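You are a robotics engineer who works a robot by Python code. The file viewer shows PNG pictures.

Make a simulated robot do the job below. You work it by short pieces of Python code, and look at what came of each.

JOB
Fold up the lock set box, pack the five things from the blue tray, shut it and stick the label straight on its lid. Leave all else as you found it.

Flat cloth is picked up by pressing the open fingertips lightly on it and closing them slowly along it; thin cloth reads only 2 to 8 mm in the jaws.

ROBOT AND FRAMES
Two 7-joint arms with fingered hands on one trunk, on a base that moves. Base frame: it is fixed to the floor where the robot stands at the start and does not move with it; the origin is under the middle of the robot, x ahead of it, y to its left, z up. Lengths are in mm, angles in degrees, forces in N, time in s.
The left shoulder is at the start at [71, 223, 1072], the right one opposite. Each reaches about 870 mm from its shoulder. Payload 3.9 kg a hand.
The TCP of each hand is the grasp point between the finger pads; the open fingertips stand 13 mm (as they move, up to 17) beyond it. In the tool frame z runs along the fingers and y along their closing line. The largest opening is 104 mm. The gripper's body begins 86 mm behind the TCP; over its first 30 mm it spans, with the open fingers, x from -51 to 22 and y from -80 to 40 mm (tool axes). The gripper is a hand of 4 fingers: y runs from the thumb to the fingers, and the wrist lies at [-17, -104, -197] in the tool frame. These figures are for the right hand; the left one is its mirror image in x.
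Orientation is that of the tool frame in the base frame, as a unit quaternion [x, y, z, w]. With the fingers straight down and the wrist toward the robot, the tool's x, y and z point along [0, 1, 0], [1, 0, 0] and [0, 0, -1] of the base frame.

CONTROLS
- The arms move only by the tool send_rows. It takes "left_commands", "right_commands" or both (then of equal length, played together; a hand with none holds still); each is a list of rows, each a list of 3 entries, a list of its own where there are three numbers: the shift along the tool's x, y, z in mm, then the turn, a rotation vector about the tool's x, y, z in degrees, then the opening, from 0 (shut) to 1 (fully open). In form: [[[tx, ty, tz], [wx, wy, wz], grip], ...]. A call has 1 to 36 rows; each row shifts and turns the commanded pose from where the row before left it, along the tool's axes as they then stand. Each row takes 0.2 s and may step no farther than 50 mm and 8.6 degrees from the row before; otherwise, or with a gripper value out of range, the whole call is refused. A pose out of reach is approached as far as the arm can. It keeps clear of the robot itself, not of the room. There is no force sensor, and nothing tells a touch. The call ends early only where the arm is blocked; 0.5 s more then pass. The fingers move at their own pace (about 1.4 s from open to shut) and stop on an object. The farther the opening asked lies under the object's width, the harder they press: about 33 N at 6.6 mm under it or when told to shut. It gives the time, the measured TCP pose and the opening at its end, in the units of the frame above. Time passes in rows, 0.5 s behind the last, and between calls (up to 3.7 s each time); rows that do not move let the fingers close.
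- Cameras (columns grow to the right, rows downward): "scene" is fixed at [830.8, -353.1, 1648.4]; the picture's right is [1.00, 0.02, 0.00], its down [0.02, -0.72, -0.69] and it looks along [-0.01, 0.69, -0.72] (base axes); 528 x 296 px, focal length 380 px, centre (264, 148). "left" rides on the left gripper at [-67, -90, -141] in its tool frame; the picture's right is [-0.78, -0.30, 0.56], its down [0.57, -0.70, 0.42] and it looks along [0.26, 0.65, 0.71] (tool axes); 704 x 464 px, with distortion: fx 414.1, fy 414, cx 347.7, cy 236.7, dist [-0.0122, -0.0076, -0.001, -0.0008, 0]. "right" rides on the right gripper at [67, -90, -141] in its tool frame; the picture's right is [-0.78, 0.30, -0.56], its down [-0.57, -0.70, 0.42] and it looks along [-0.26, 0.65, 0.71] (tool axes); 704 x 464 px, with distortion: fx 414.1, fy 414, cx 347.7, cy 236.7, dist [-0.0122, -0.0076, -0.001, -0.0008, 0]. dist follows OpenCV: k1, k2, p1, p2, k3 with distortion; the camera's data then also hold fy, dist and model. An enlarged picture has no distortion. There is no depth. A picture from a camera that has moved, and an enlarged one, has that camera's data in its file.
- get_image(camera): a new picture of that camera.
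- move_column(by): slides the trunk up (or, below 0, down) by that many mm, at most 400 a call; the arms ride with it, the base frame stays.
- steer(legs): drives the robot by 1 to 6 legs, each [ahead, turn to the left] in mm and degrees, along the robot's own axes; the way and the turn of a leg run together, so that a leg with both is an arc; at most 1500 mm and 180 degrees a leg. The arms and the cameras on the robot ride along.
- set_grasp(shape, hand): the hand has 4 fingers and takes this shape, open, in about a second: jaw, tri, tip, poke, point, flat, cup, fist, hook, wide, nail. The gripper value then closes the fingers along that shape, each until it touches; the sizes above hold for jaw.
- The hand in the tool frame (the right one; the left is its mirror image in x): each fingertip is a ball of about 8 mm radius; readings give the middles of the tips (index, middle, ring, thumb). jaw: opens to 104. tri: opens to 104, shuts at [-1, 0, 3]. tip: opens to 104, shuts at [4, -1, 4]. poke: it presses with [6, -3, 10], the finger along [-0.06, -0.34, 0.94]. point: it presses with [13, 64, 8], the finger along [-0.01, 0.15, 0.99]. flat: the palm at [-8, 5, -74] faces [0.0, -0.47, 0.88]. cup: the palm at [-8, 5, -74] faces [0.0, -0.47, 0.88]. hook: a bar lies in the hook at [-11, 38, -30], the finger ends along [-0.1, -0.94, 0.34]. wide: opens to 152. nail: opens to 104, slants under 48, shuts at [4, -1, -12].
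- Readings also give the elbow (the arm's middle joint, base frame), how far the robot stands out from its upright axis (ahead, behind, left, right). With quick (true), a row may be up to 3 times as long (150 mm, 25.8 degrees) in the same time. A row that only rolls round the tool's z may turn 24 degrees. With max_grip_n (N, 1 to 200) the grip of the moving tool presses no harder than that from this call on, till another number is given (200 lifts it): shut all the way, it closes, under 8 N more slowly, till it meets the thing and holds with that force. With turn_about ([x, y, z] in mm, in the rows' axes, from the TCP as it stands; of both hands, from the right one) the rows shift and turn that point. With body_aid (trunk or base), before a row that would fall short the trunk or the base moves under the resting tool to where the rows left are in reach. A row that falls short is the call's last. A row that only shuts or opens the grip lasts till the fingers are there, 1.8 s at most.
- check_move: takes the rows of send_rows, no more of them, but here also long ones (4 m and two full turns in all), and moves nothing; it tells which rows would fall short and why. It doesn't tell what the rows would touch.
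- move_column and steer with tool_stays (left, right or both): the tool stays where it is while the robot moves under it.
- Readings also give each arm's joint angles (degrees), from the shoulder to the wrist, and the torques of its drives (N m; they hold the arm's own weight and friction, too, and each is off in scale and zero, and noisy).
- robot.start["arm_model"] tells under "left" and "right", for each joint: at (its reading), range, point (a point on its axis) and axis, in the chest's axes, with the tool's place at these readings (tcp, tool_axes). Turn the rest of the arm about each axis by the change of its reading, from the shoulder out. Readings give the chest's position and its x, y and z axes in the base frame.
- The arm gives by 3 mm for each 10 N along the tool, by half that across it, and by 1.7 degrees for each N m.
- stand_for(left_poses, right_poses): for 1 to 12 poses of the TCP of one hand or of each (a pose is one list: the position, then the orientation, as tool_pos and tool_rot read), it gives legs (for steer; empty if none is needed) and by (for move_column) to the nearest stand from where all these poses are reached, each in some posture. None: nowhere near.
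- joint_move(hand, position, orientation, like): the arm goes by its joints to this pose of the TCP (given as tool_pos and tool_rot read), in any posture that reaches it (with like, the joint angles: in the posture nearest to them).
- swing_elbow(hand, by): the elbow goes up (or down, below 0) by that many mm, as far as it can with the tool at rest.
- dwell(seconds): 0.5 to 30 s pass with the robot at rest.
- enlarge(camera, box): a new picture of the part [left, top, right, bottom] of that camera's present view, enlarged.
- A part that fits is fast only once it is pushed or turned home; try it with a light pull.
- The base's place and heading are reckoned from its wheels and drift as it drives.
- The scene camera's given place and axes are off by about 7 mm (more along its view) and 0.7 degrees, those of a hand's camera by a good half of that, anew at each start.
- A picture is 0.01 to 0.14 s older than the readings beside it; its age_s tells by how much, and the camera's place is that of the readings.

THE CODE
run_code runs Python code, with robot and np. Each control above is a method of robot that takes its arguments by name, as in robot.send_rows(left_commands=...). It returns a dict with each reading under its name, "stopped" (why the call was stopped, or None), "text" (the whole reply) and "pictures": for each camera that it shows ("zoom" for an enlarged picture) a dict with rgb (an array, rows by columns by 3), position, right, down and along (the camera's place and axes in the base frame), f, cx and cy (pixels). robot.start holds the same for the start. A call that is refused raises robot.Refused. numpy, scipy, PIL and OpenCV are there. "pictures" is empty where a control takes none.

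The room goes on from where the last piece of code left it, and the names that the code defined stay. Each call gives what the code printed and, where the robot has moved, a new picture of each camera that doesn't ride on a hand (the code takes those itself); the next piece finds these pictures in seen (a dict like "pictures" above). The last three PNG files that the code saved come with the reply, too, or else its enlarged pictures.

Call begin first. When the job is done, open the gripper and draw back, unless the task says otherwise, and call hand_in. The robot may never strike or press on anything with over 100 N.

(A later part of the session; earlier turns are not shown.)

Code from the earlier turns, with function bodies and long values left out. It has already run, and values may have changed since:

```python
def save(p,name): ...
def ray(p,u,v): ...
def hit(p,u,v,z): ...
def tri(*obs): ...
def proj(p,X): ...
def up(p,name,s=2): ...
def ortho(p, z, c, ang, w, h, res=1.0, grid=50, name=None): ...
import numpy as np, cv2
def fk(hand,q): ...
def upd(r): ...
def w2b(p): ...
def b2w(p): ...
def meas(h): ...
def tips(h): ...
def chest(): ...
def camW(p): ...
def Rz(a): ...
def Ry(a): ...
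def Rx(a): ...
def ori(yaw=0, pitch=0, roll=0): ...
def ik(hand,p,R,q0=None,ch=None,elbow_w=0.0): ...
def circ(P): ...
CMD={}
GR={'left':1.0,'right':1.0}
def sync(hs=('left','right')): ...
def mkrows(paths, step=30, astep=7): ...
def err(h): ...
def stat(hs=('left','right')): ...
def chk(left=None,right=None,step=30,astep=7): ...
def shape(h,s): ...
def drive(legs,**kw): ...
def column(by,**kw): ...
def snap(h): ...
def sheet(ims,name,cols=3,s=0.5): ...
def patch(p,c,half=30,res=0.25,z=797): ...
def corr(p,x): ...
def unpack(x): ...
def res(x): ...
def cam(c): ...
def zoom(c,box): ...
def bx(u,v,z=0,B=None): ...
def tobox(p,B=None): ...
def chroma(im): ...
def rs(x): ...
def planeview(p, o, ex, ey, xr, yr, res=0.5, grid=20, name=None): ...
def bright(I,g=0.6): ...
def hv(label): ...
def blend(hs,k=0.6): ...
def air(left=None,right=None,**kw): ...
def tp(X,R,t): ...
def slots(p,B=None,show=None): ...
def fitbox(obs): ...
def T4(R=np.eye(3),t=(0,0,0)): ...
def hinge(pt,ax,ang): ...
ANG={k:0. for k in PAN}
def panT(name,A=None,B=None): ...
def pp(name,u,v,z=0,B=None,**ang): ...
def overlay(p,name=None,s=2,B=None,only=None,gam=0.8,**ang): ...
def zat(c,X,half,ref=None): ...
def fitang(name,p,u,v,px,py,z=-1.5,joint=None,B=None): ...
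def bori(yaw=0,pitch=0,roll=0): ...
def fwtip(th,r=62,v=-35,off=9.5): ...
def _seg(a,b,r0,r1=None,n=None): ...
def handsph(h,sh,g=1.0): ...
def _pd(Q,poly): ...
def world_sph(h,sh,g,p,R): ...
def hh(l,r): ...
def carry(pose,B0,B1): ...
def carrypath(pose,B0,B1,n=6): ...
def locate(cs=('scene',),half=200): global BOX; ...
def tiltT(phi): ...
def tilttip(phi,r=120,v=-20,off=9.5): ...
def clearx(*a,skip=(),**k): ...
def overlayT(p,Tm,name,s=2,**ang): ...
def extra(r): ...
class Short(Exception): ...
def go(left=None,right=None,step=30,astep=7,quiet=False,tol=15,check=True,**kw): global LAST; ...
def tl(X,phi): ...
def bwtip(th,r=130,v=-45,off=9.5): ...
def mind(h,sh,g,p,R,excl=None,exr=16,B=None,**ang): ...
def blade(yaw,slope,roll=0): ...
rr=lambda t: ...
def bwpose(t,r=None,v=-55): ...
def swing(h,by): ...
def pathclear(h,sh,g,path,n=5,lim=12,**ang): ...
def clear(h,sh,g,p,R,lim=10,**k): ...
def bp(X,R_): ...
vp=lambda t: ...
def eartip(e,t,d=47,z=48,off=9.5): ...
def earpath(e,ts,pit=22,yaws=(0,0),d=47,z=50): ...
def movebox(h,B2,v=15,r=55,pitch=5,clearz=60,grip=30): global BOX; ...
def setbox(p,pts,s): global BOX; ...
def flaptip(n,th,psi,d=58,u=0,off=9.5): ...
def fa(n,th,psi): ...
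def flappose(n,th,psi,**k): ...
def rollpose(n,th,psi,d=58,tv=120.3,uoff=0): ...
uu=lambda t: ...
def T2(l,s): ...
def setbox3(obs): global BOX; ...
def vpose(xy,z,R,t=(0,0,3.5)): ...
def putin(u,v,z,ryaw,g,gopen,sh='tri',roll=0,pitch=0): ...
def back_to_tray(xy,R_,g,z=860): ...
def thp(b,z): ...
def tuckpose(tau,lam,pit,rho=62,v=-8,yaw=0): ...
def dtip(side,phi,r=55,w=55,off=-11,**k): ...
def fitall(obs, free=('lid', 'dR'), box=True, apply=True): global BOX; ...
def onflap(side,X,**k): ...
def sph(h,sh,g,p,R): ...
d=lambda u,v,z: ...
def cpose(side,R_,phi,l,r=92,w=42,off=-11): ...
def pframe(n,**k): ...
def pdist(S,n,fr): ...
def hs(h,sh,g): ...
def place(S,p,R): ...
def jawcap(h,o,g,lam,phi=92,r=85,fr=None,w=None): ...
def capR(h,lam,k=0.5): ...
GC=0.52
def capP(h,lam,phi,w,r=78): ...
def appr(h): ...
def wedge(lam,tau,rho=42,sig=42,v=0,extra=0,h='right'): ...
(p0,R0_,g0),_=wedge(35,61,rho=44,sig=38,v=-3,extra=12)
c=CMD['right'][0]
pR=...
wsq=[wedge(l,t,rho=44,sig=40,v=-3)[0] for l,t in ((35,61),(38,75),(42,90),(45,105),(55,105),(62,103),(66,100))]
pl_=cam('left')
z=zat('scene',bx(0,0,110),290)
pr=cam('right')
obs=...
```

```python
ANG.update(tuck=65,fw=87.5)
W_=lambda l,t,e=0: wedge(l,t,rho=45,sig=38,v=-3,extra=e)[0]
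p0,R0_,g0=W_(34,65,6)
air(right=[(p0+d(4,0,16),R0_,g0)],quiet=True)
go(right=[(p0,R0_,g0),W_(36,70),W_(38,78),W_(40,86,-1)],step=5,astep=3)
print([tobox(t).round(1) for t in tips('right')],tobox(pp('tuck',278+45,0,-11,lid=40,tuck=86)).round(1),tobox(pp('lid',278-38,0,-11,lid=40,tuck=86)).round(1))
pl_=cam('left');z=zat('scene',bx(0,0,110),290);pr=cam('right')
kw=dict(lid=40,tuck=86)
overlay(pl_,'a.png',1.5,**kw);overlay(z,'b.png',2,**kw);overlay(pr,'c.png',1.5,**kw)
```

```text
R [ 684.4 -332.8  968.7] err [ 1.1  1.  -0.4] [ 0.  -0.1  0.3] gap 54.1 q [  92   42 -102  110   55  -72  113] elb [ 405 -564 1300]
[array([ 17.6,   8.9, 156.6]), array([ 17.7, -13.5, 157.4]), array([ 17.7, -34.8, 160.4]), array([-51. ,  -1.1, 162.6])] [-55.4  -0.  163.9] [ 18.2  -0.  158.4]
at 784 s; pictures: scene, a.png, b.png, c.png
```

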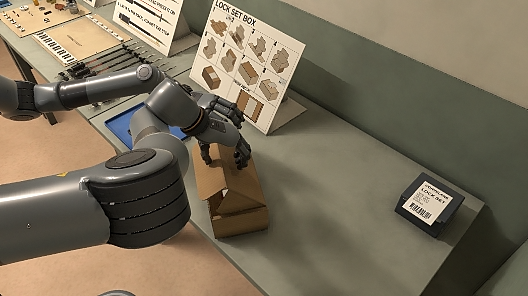

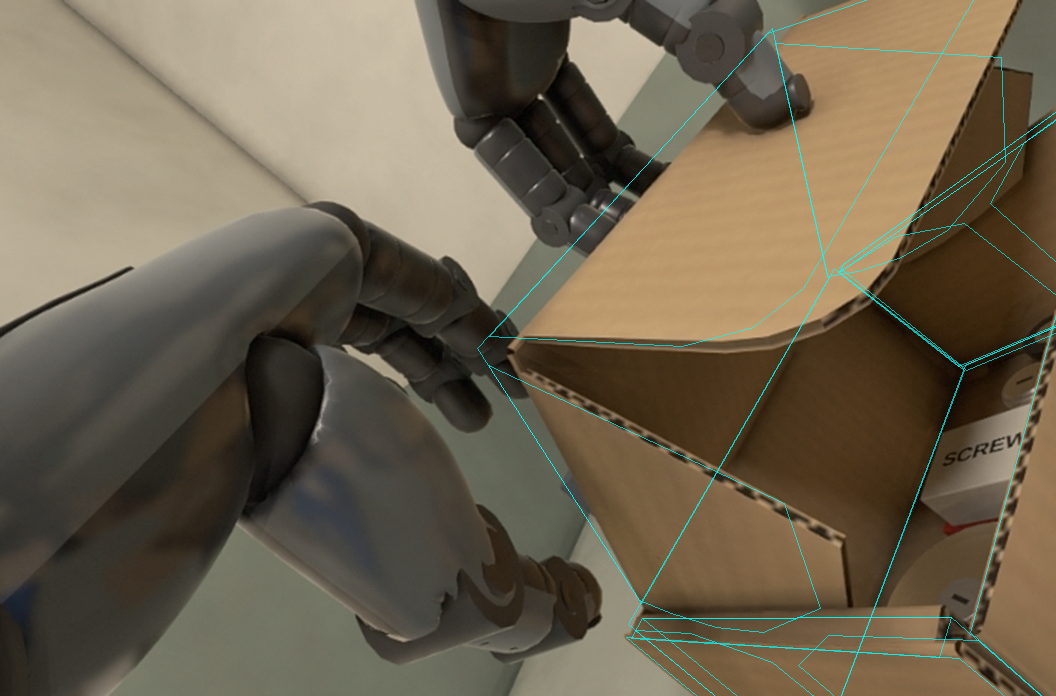

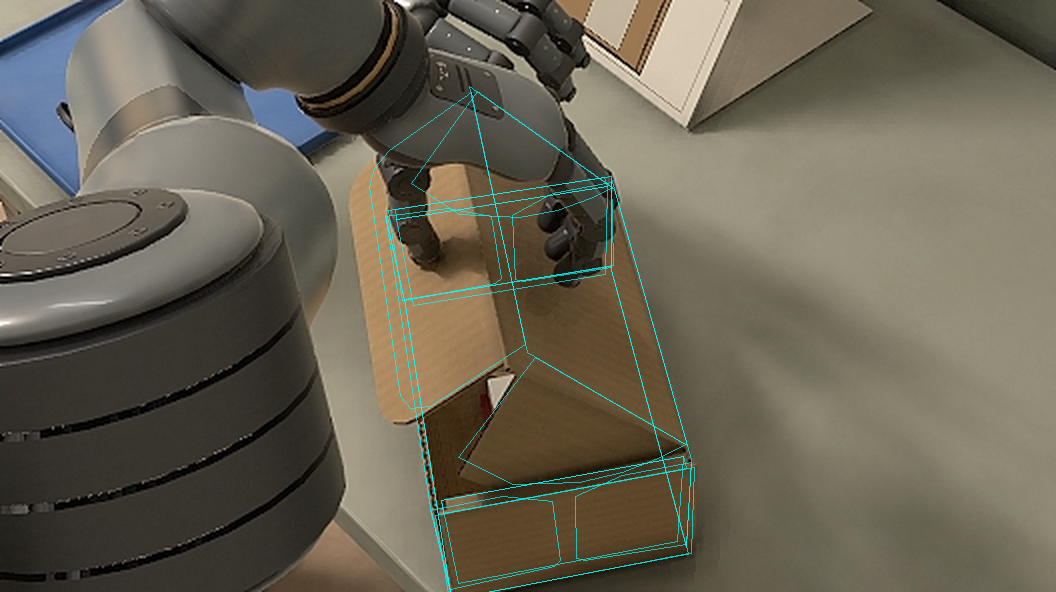

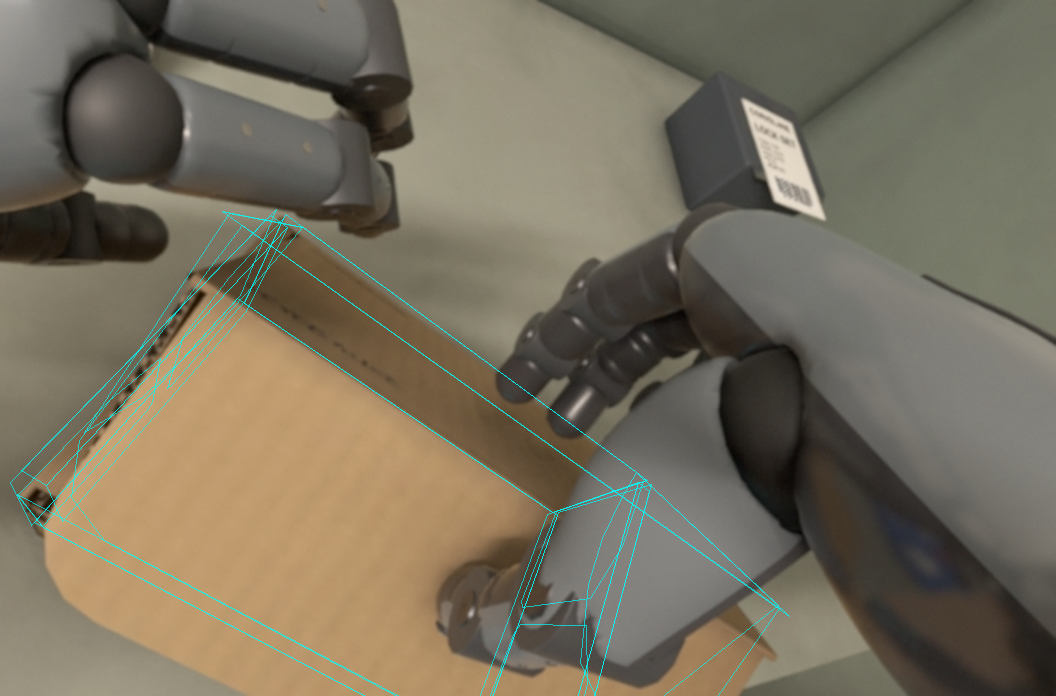

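```python
obs=[(pl_,1.5,'lid',(278,97,-1.5),(508,353)),(pl_,1.5,'dR',(248,-172,-1.5),(1032,73)),(pl_,1.5,'dL',(248,172,-1.5),(843,541)),
(pl_,1.5,'fw',(-150,106,-1.5),(975,633)),(pl_,1.5,'tuck',(355,75,-1.5),(858,302)),
(z,2,'lid',(278,-97,-1.5),(512,372)),(z,2,'dR',(248,-172,-1.5),(460,476)),(z,2,'lid',(150,-97,-1.5),(690,451)),(z,2,None,(-67,-110,83),(437,514)),(z,2,'tuck',(350,-86,-1.5),(392,421)),
(pr,1.5,'lid',(278,97,-1.5),(192,275)),(pr,1.5,'lid',(278,-97,-1.5),(775,658))]
fitall(obs,('lid','tuck'))
def onpan(n,X,**k):
    o,A=pframe(n,**k);return ((np.array(X)-o)@A.T).round(1)
print(onpan('tuck',tips('right')[3])-[278,0,0],onpan('lid',tips('right')[0])-[278,0,0])
def campose(h,p,R):
    o=np.array([-67 if h=='left' else 67,-90,-141.]);a=np.array([0.26 if h=='left' else -0.26,0.65,0.71]);return p+R@o,R@a
for o,X in (((-45,40,0),(-10,190,130)),((-60,35,0),(-20,200,130)),((-70,30,0),(-20,190,110)),((-90,20,0),(0,190,110))):
    R_=bori(*o);p=bx(*X);c,a=campose('left',p,R_);k=ik('left',p,R_)
    print(o,tobox(c).round(),(tobox(c+a)-tobox(c)).round(2),k[0].round(),round(k[1],1))
print(tobox(campose('left',*CMD['left'])[0]).round(),tobox(CMD['left'][0]).round())
```

```text
{'c': array([ 699.6, -341.2]), 'yaw': np.float64(-31.9)} {'lid': np.float64(45.3), 'tuck': np.float64(81.6)} [  1.8   0.    2.7  -2.7  -4.3  -3.5  -2.7  -1.9  11.9  -3.2  -1.9  -2.2  -3.2  -2.   -2.   -1.5  -1.   -0.3   0.9   0.9   2.1 -13.   -5.7  -5.5]
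[29.9 -0.5 -7.4] [-40.6   9.9 -16.4]
(-45, 40, 0) [-170.  255.  180.] [ 0.9 -0.5 -0.1] [ 14.  31.  -1.  92.  98. -59. -65.] 0.0
(-60, 35, 0) [-155.  300.  194.] [ 0.7 -0.7 -0.2] [ 24.  39.  -8.  79. 109. -72. -73.] 0.0
(-70, 30, 0) [-134.  307.  187.] [ 0.6 -0.8 -0.3] [ 33.  40. -17.  69. 111. -79. -80.] 0.0
(-90, 20, 0) [-67. 323. 212.] [ 0.3 -0.8 -0.4] [ 58.  33. -33.  38. 109. -95. -97.] 0.0
[-157.  160.  163.] [ 14. 106. 149.]
at 784 s; pictures: none, as the robot has not moved
```

```python
W2=lambda l,t,e=0,rho=50,sig=82: wedge(l,t,rho=rho,sig=sig,v=-3,extra=e)
for lam,tau in ((35,66),(38,78),(42,92),(45,105),(50,106),(55,106),(60,104),(63,102)):
    (p,R_,g),pit=W2(lam,tau);k=ik('right',p,R_)
    print(lam,tau,round(pit),round(g,2),tobox(pp('tuck',355,0,-1.5,lid=lam,tuck=tau)).round(),clear('right','jaw',min(g,1),p,R_,lim=14,lid=lam,tuck=tau),k[0].round(),round(k[1],1),hh(('jaw',GC,*CMD['left']),('jaw',min(g,1),p,R_)))
print(hs('right','jaw',0.9)['index'][-4:].round(),hs('right','jaw',0.9)['thumb'][-4:].round())
```

```text
35 66 -31 1.02 [-80.   0. 175.] index-lid:-1 middle-lid:-1 thumb-tuck:0 ring-lid:2 [ 85.  37. -87.  88.  86. -75.  83.] 0.0 59
38 78 -24 0.96 [-79.   0. 152.] index-lid:-1 middle-lid:-1 thumb-tuck:1 ring-lid:2 [ 84.  39. -89.  95.  76. -73.  90.] 0.0 57
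42 92 -15 0.88 [-73.   0. 127.] index-lid:-1 middle-lid:-1 thumb-tuck:1 ring-lid:2 thumb-lid:14 [ 81.  40. -90. 101.  62. -74.  99.] 0.0 54
45 105 -8 0.79 [-61.  -0. 109.] index-lid:-1 middle-lid:-1 thumb-tuck:1 ring-lid:2 thumb-lid:11 [ 78.  39. -90. 104.  51. -76. 104.] 0.0 52
50 106 -3 0.78 [-62.   0.  97.] index-lid:-1 middle-lid:-1 thumb-tuck:1 ring-lid:2 thumb-lid:11 [ 75.  39. -90. 106.  42. -79. 107.] 0.0 50
55 106 2 0.78 [-62.  -0.  85.] index-lid:-1 middle-lid:-1 thumb-tuck:1 ring-lid:2 thumb-lid:11 [ 70.  38. -89. 107.  33. -83. 109.] 0.0 49
60 104 6 0.8 [-65.   0.  75.] index-lid:-1 middle-lid:-1 thumb-tuck:1 ring-lid:2 thumb-lid:11 thumb-fw:13 [ 65.  36. -88. 107.  24. -86. 109.] 0.0 49
63 102 9 0.81 [-67.  -0.  69.] index-lid:-1 middle-lid:-1 thumb-tuck:1 ring-lid:2 thumb-fw:7 thumb-lid:12 [ 62.  35. -86. 106.  19. -88. 108.] 0.0 50
[[ 11.  53. -17.   9.]
 [ 12.  54.  -9.   9.]
 [ 12.  54.  -9.   9.]
 [ 12.  55.   4.   8.]] [[  2. -52. -18.  10.]
 [  2. -52. -18.  10.]
 [  1. -54.  -8.   9.]
 [  0. -55.   2.   8.]]
at 784 s; pictures: none, as the robot has not moved
```

```python
go(right=[(CMD['right'][0]+d(6,0,18),None,0.62)],step=6,quiet=True)
(p0,R0_,g0),_=W2(35,66,sig=80)
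air(right=[(p0+d(14,0,30),R0_,1.0)],quiet=True)
air(right=[(p0+d(3,0,6),R0_,1.0)],quiet=True,step=12)
sq=[W2(l,t)[0] for l,t in ((38,72),(43,80),(46,88),(47,96),(47,103))]
sq=[(p,R_,min(g,1)) for p,R_,g in sq]
go(right=sq,step=5,astep=3)
print([tobox(t).round(1) for t in tips('right')],tobox(pp('tuck',278+50,0,-11,lid=47,tuck=103)).round(1),tobox(pp('lid',278-82,0,-11,lid=47,tuck=86)).round(1))
pl_=cam('left');z=zat('scene',bx(0,0,110),290);pr=cam('right')
kw=dict(lid=47,tuck=103)
overlay(pl_,'a.png',1.5,**kw);overlay(z,'b.png',2,**kw);overlay(pr,'c.png',1.5,**kw)
```

```text
R [ 689.6 -339.7  936.6] err [-1.3 -0.3  1.4] [0.2 0.1 0.3] gap 88.6 q [  89   39 -103  106   55  -68  111] elb [ 412 -562 1288]
[array([ 38.3,   7.6, 120.5]), array([ 40.4, -14.7, 121. ]), array([ 36.2, -37.7, 125.5]), array([-59.4,  -4. , 134.7])] [-58.5   0.  133.4] [ 41.    0.  121.3]
at 792 s; pictures: scene, a.png, b.png, c.png
```

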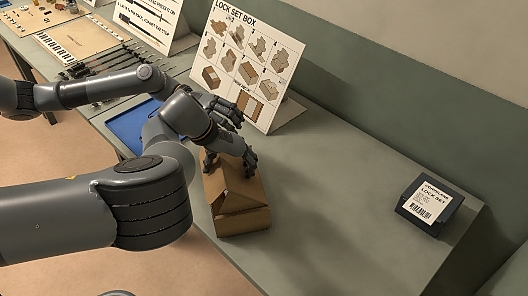

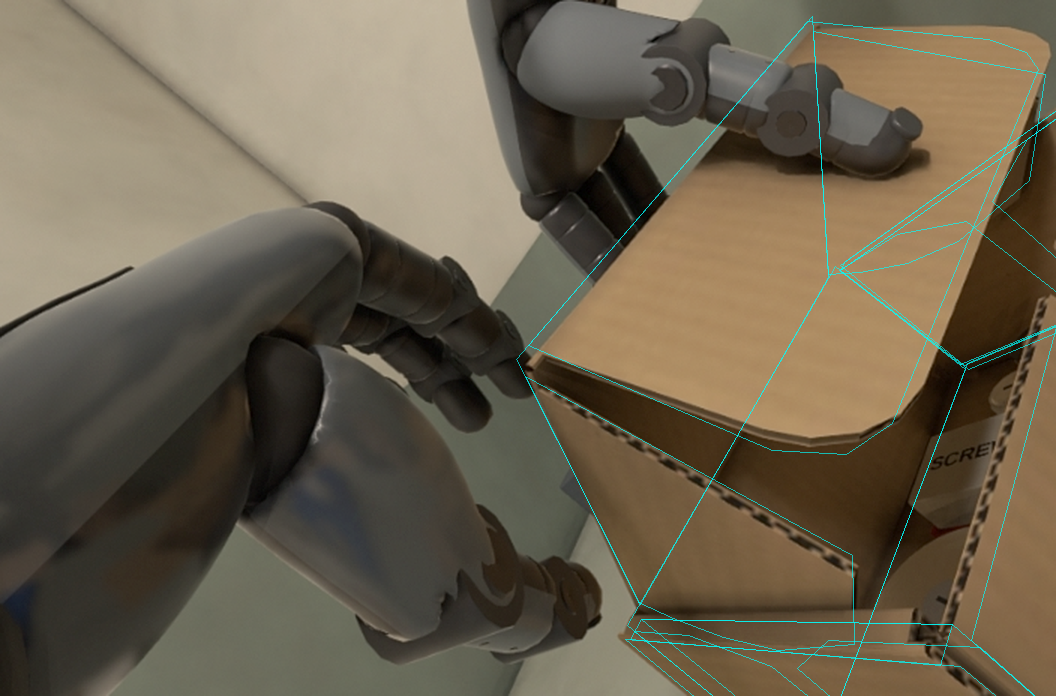

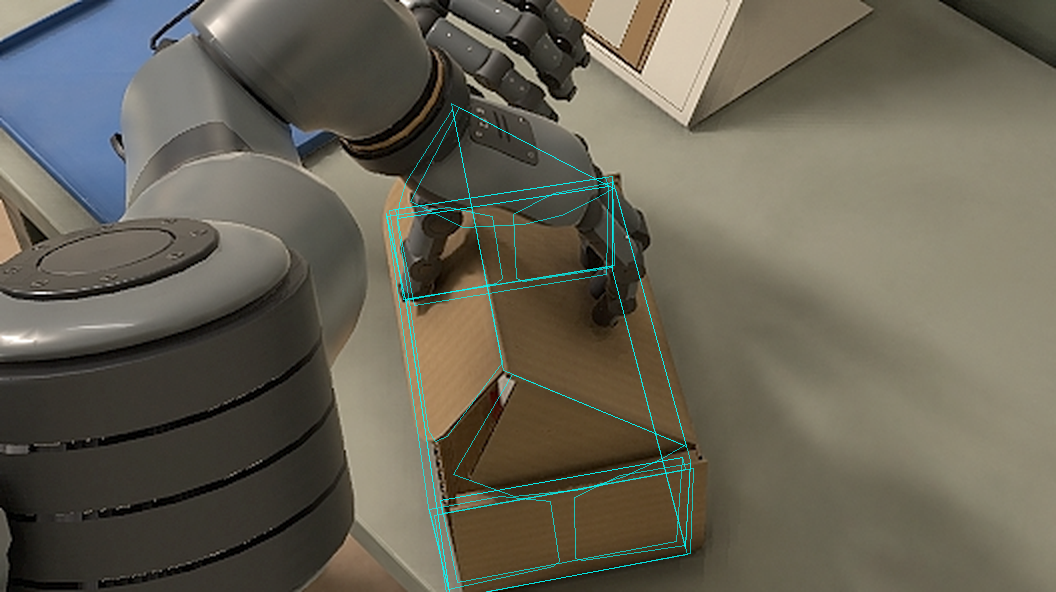

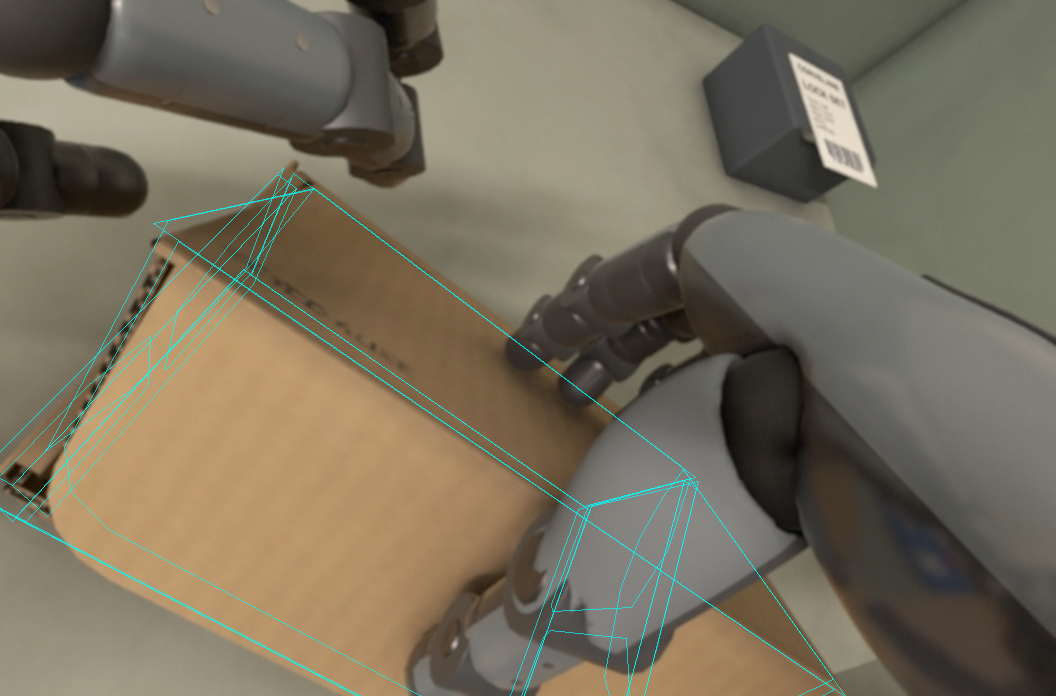

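```python
Rview=bori(-80,22,0)
pL=[(CMD['left'][0]+d(0,50,5),None),(bx(-10,195,125),Rview,0.3)]
print(pathclear('left','jaw',0.52,pL,lim=25,lid=50,tuck=98))
air(left=pL)
pl_=cam('left');z=zat('scene',bx(0,0,110),240);pr=cam('right');zl=zat('left',bx(-30,50,110),130)
kw=dict(lid=50,tuck=98)
overlay(zl,'a.png',2,**kw);overlay(z,'b.png',2,**kw);overlay(pl_,'c.png',1.5,**kw)
```

```text
['ok', 'ok']
L [ 795.4 -170.5  930.9] err [ 1.3 -0.1  1. ] [ 0.   0.1 -0.2] gap 30.8 q [ 44  38 -22  59 106 -89 -83] elb [ 542   92 1113]
at 794 s; pictures: scene, a.png, b.png, c.png
```

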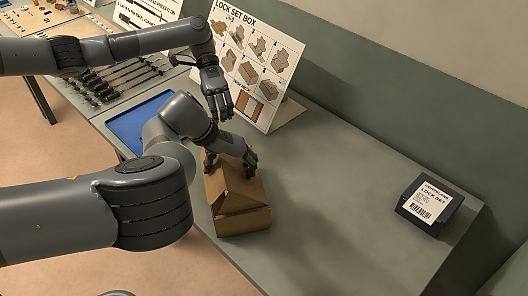

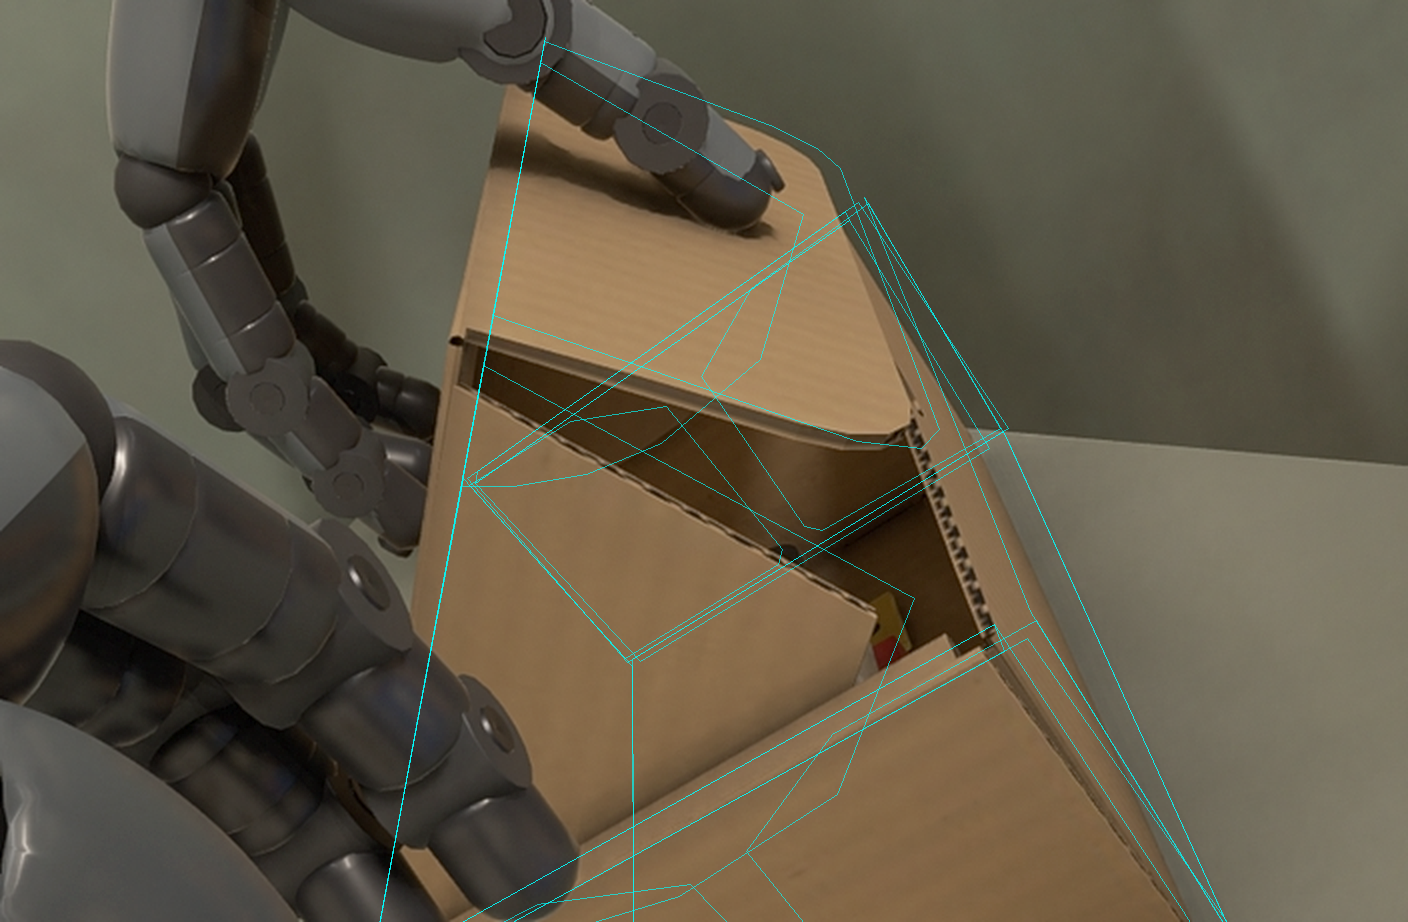

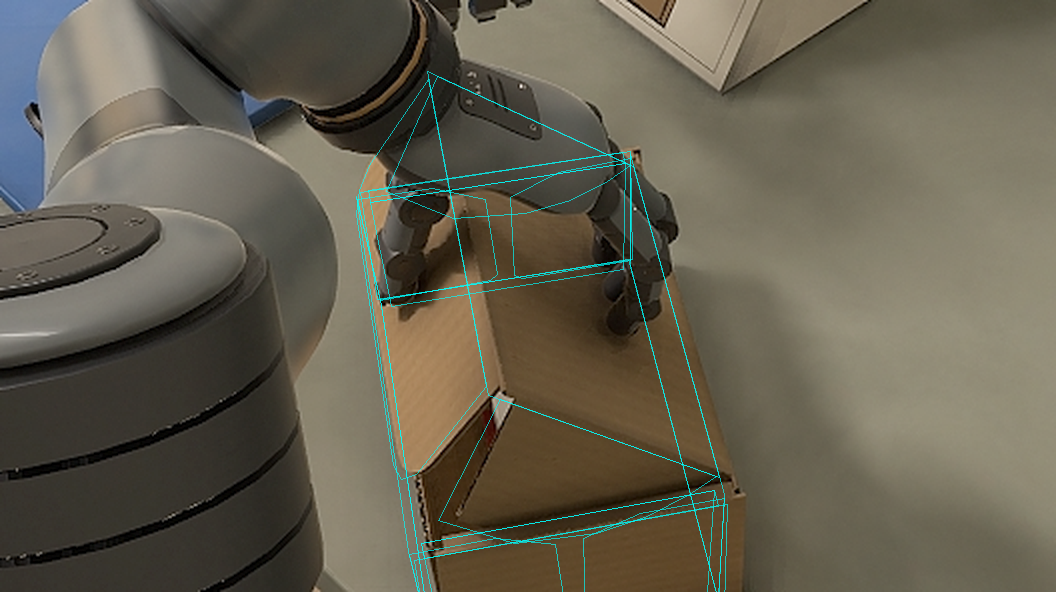

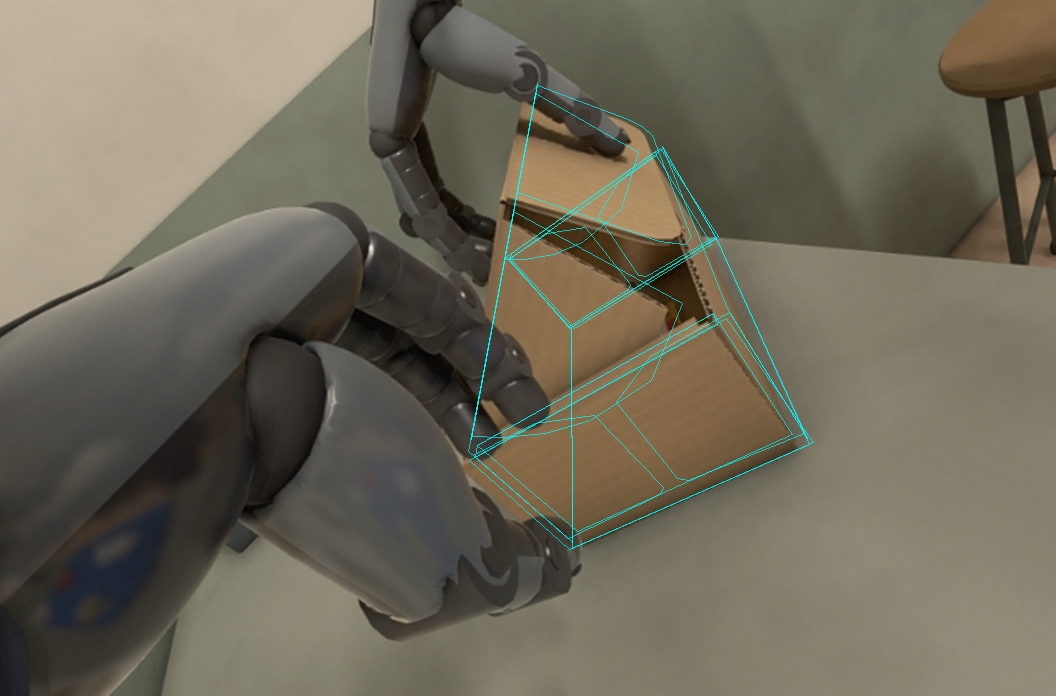

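```python
obs=[(zl,2,'lid',(278,97,-1.5),(456,341)),(zl,2,'dL',(248,172,-1.5),(876,612)),(zl,2,None,(-64,100.5,83.5),(946,634)),(zl,2,'fw',(-150,106,-1.5),(990,648)),(zl,2,'tuck',(355,75,-3),(912,420)),(zl,2,'tuck',(355,-75,-3),(820,170)),
(pl_,1.5,None,(-68,111.5,-3),(806,447)),(pl_,1.5,None,(68,111.5,82),(462,462)),
(z,2,'lid',(278,-97,-1.5),(508,395)),(z,2,'dR',(248,-172,-1.5),(457,517)),(z,2,'lid',(150,-97,-1.5),(732,478)),(z,2,None,(68,-111.5,83),(746,493)),(z,2,None,(68,111.5,83),(639,150)),(z,2,'fw',(-150,-106,-1.5),(431,550))]
fitall(obs,('lid','tuck','fw','bw'))
print(tobox(pp('tuck',355,0,-3)).round(1),tobox(pp('fw',-150,0,0)).round(1))
print(onpan('tuck',tips('right')[3])-[278,0,0],onpan('lid',tips('right')[0])-[278,0,0],onpan('lid',tips('right')[1])-[278,0,0])
overlay(zl,'a.png',2);overlay(z,'b.png',2);overlay(pl_,'c.png',1.5)
```

```text
{'c': array([ 705.5, -344.5]), 'yaw': np.float64(-31.5)} {'lid': np.float64(48.8), 'tuck': np.float64(96.5), 'fw': np.float64(88.8), 'bw': np.float64(89.6)} [-1.1  3.1  2.2 -1.   1.5 -3.9 -3.  -5.4  0.5  1.6 -0.3 -2.  -2.3  3.8 -2.9  3.4 -0.8 -2.2 -1.6 -0.3  1.  -2.1 -0.6  3.1  1.  -3.4 -0.4 -1.1]
[-74.5  -0.  105.4] [-66.8  -0.   82. ]
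[47.7 -5.  -8.9] [-76.6   5.1  -5.5] [-76.9 -16.4  -6.6]
at 794 s; pictures: a.png, b.png, c.png
```

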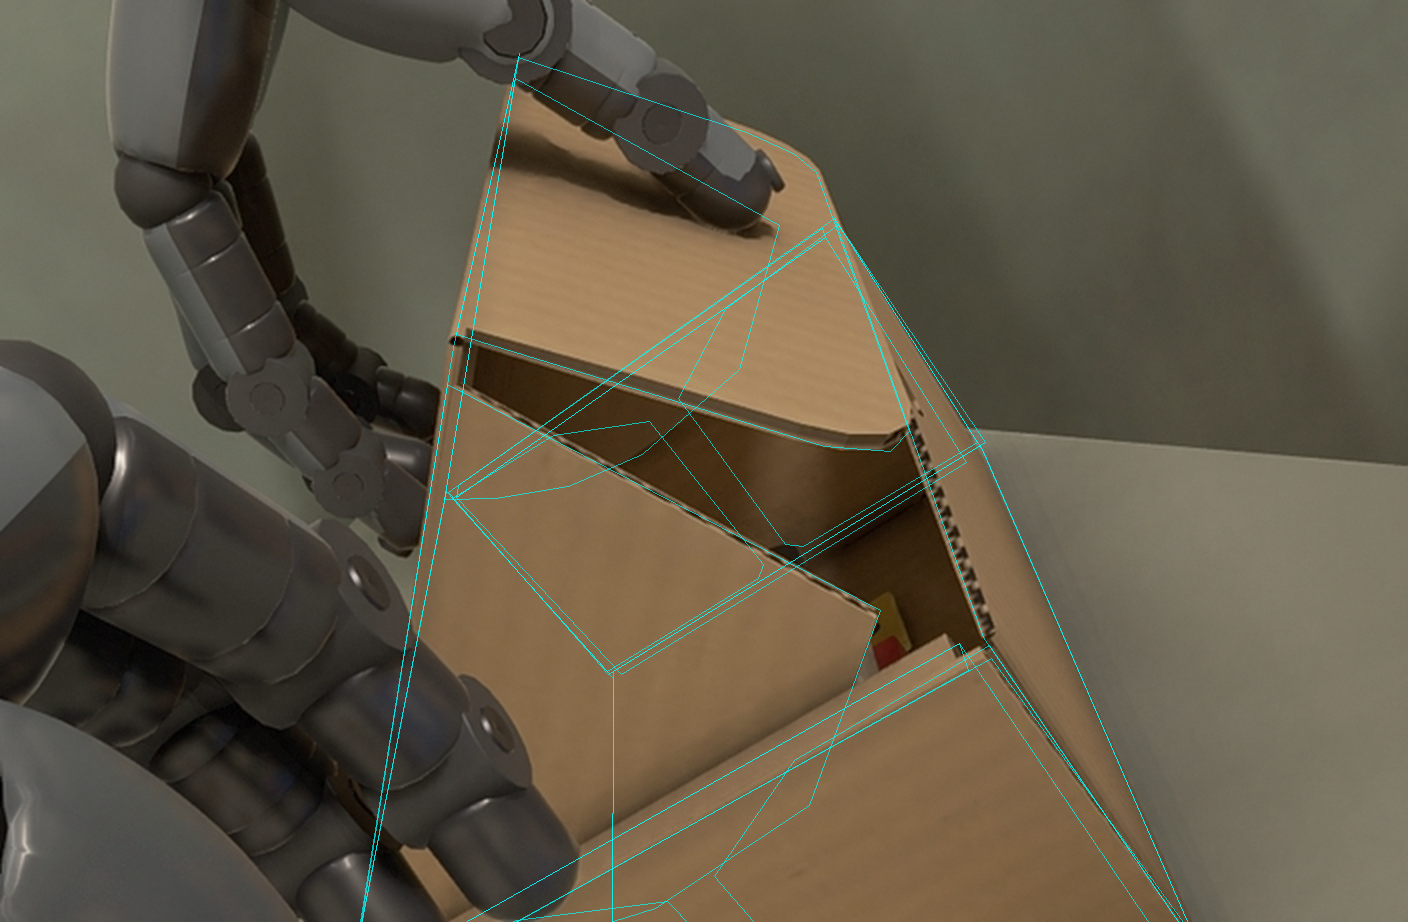

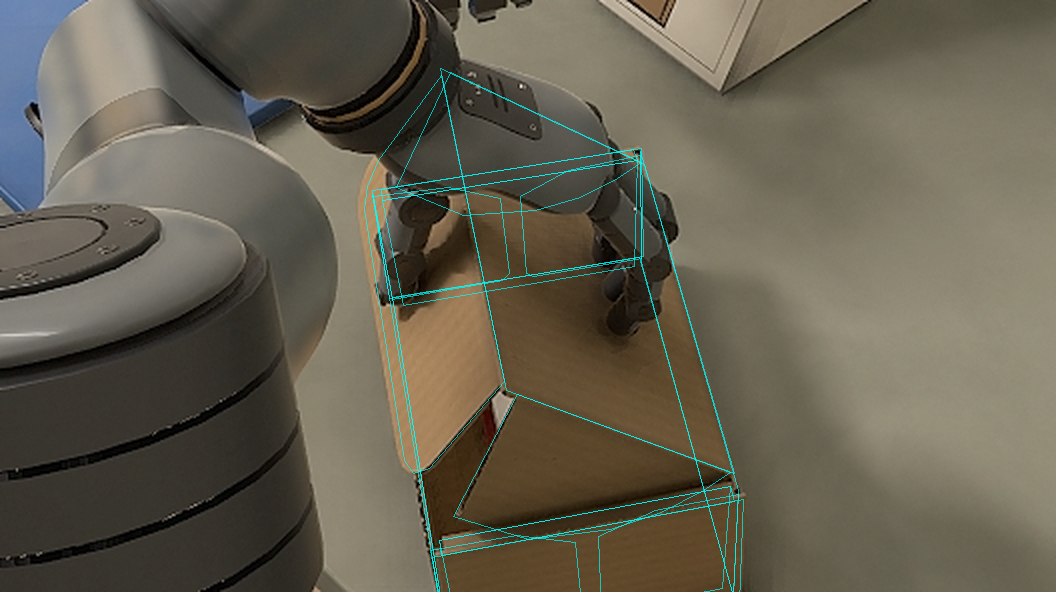

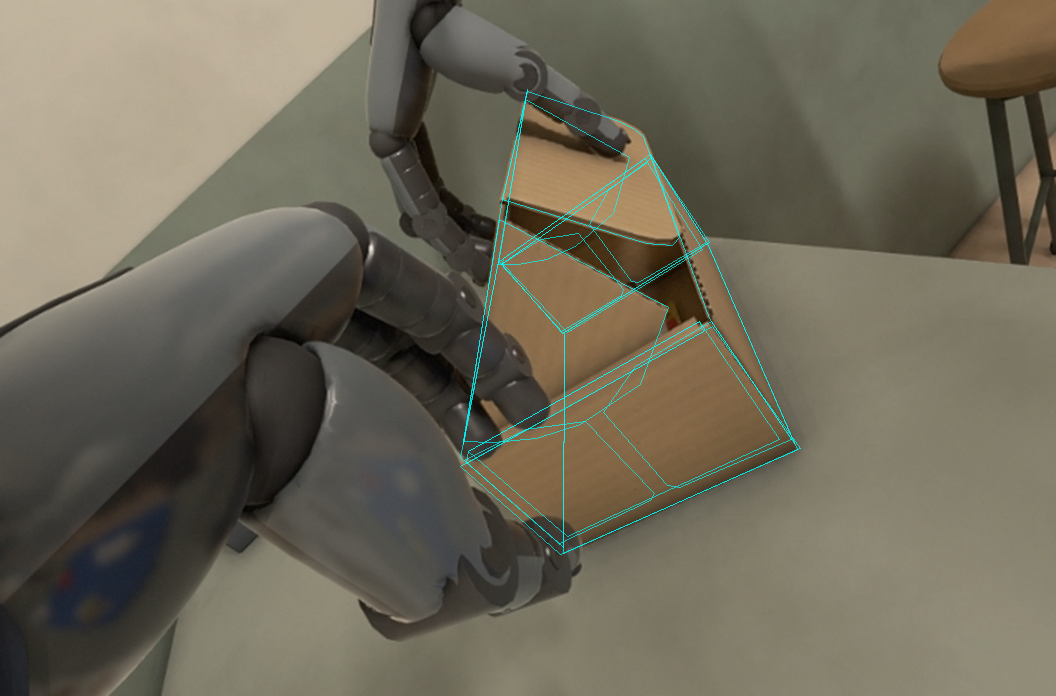

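```python
print(GR)
go(right=[(CMD['right'][0]+d(1.5,0,0),None,GR['right']-0.06)]);upd(robot.dwell(seconds=0.5))
z=zat('scene',bx(-10,-80,100),130);zl=zat('left',bx(-45,50,100),100)
kw=dict(lid=51,tuck=104)
overlay(zl,'a.png',2,only=['fw','tuck','lid'],**kw);overlay(z,'b.png',2,only=['fw','tuck','lid'],**kw)
```

```text
{'left': 0.3, 'right': 0.8050084785296021}
R [ 690.3 -341.7  937. ] err [-1.8 -1.6  1.8] [-0.1 -0.   0.2] gap 86.8 q [  89   40 -103  105   55  -68  111] elb [ 409 -563 1285]
at 795 s; pictures: scene, a.png, b.png
```

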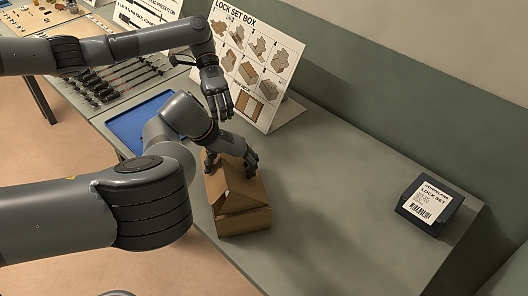

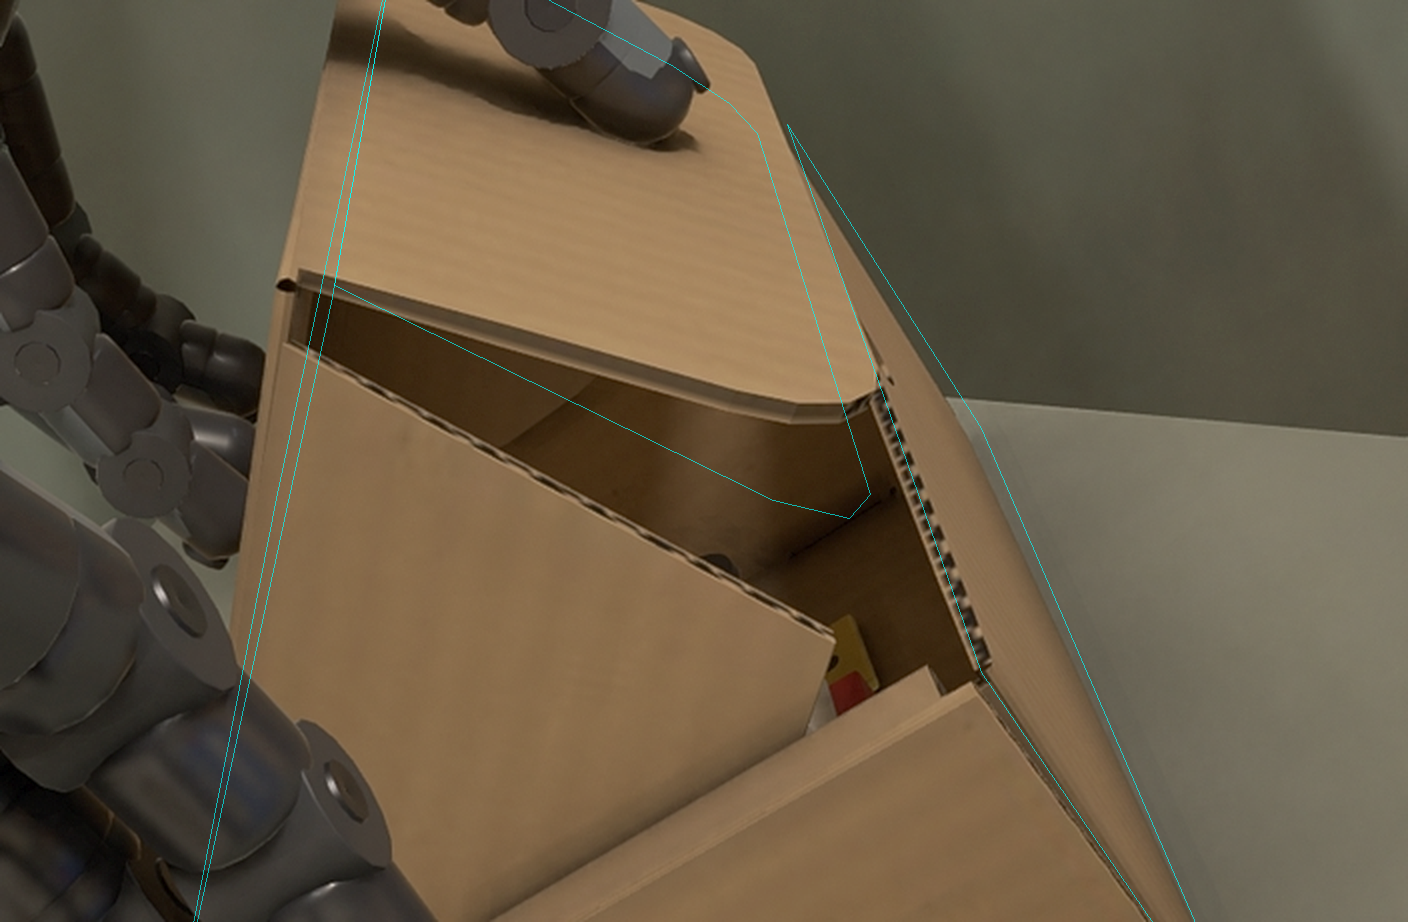

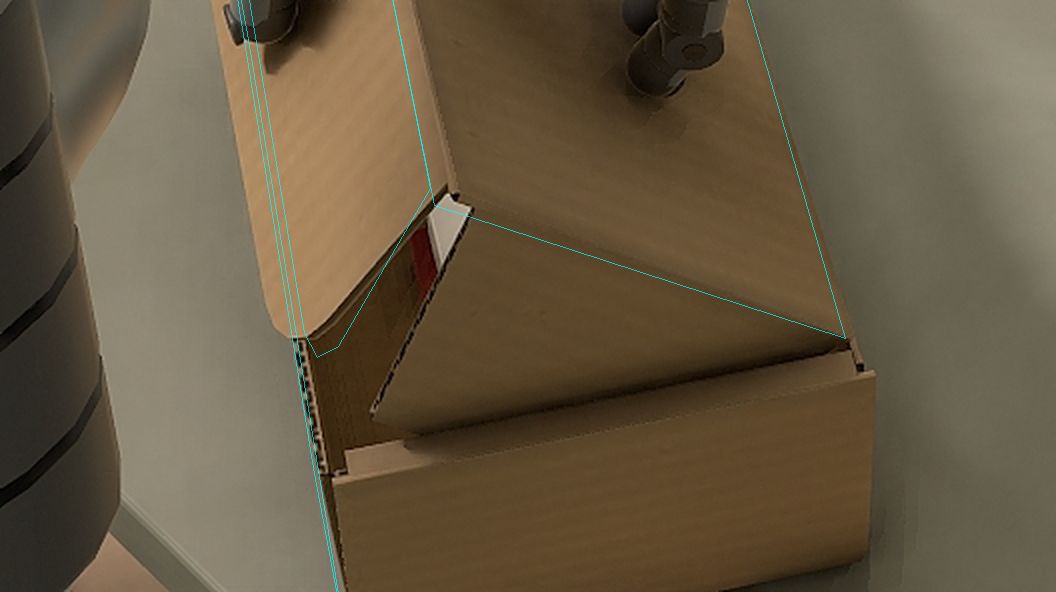

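```python
stat()
p_,R_=meas('right')[:2]
print([(R_.T@(t-p_)).round(1) for t in tips('right')])
print([tobox(t).round(1) for t in tips('right')])
print(LAST['text'][:2500])
```

```text
L [ 795.4 -170.4  930.8] err [0.5 0.  0.3] [0.2 0.1 0. ] gap 30.9 q [ 44  38 -22  59 106 -89 -83] elb [ 542   92 1113]
R [ 690.3 -341.7  937.1] err [-1.8 -1.6  1.9] [-0.1  0.1  0.3] gap 86.8 q [  89   40 -103  105   55  -68  111] elb [ 409 -563 1285]
[array([10.5, 48.1,  4.6]), array([-11. ,  49. ,   3.9]), array([-34. ,  45.7,   0.4]), array([ -0.4, -49.3,   4.3])]
[array([ 32.8,   4.8, 121.8]), array([ 33.8, -16.7, 122.4]), array([ 30.9, -39.6, 126.4]), array([-63.8,  -5.9, 133.9])]
time_s: 794.5
left_tool_pos: [672.6, 457.3, 930.9]
left_tool_rot: [0.96, 0.207, 0.038, 0.186]
left_finger_gap: 30.9
left_shape: jaw
left_fingertips: [[-9.0, 23.0, 4.1], [11.1, 23.2, 3.8], [30.4, 22.9, 0.9], [-0.5, -23.4, 3.2]]
left_joint angles: [44.4, 37.6, -21.8, 58.8, 105.5, -88.9, -83.2]
left_joint torques: [18.12, 8.6, 5.68, 7.12, 0.42, 0.19, 0.06]
left_elbow: [308.0, 455.5, 1113.5]
right_tool_pos: [724.0, 263.0, 937.0]
right_tool_rot: [0.61, 0.79, -0.048, -0.036]
right_finger_gap: 86.8
right_shape: jaw
right_fingertips: [[10.5, 48.1, 4.6], [-11.0, 49.0, 3.9], [-34.0, 45.7, 0.4], [0.2, -48.4, 3.3]]
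right_joint angles: [88.8, 39.5, -102.8, 105.4, 55.0, -68.0, 111.1]
right_joint torques: [17.0, 5.74, 7.64, -0.59, -1.07, -0.25, -0.14]
right_elbow: [689.2, -93.1, 1285.1]
right joints allow a turn about the tool's z of: [110.0, -60.0]
trunk travel left (down, up): [-704.0, 236.0]
robot x, y, heading: [223.1, -4.1, 28.7]
stands out: [688.0, 243.0, 436.0, 370.0]
chest position: [221.7, -4.9, 1252.6]
chest axes: [[0.8792, 0.4765, 0.0003], [-0.4765, 0.8792, -0.0003], [-0.0004, 0.0001, 1.0]]
at 795 s; pictures: none, as the robot has not moved
```

```python
def look2(kw={}):
    global z,zl
    z=zat('scene',bx(-10,-80,100),130);zl=zat('left',bx(-45,50,100),100)
    overlay(zl,'a.png',2,only=['fw','tuck','lid'],**kw);overlay(z,'b.png',2,only=['fw','tuck','lid'],**kw)
    p_,R_=meas('right')[:2];print([(R_.T@(t-p_)).round(1) for t in tips('right')])
go(right=[(None,None,GR['right']-0.05)]);upd(robot.dwell(seconds=0.5))
look2(dict(lid=51,tuck=104))
```

```text
R [ 690.5 -341.9  937.1] err [-1.6 -1.8  1.9] [-0.1 -0.   0.2] gap 83.7 q [  89   40 -103  105   55  -68  111] elb [ 409 -563 1285]
[array([11.4, 47.5,  4.7]), array([-10.9,  48.7,   4.3]), array([-32.7,  43.6,  -0.4]), array([  0.2, -47.8,   3.9])]
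at 796 s; pictures: scene, a.png, b.png
```

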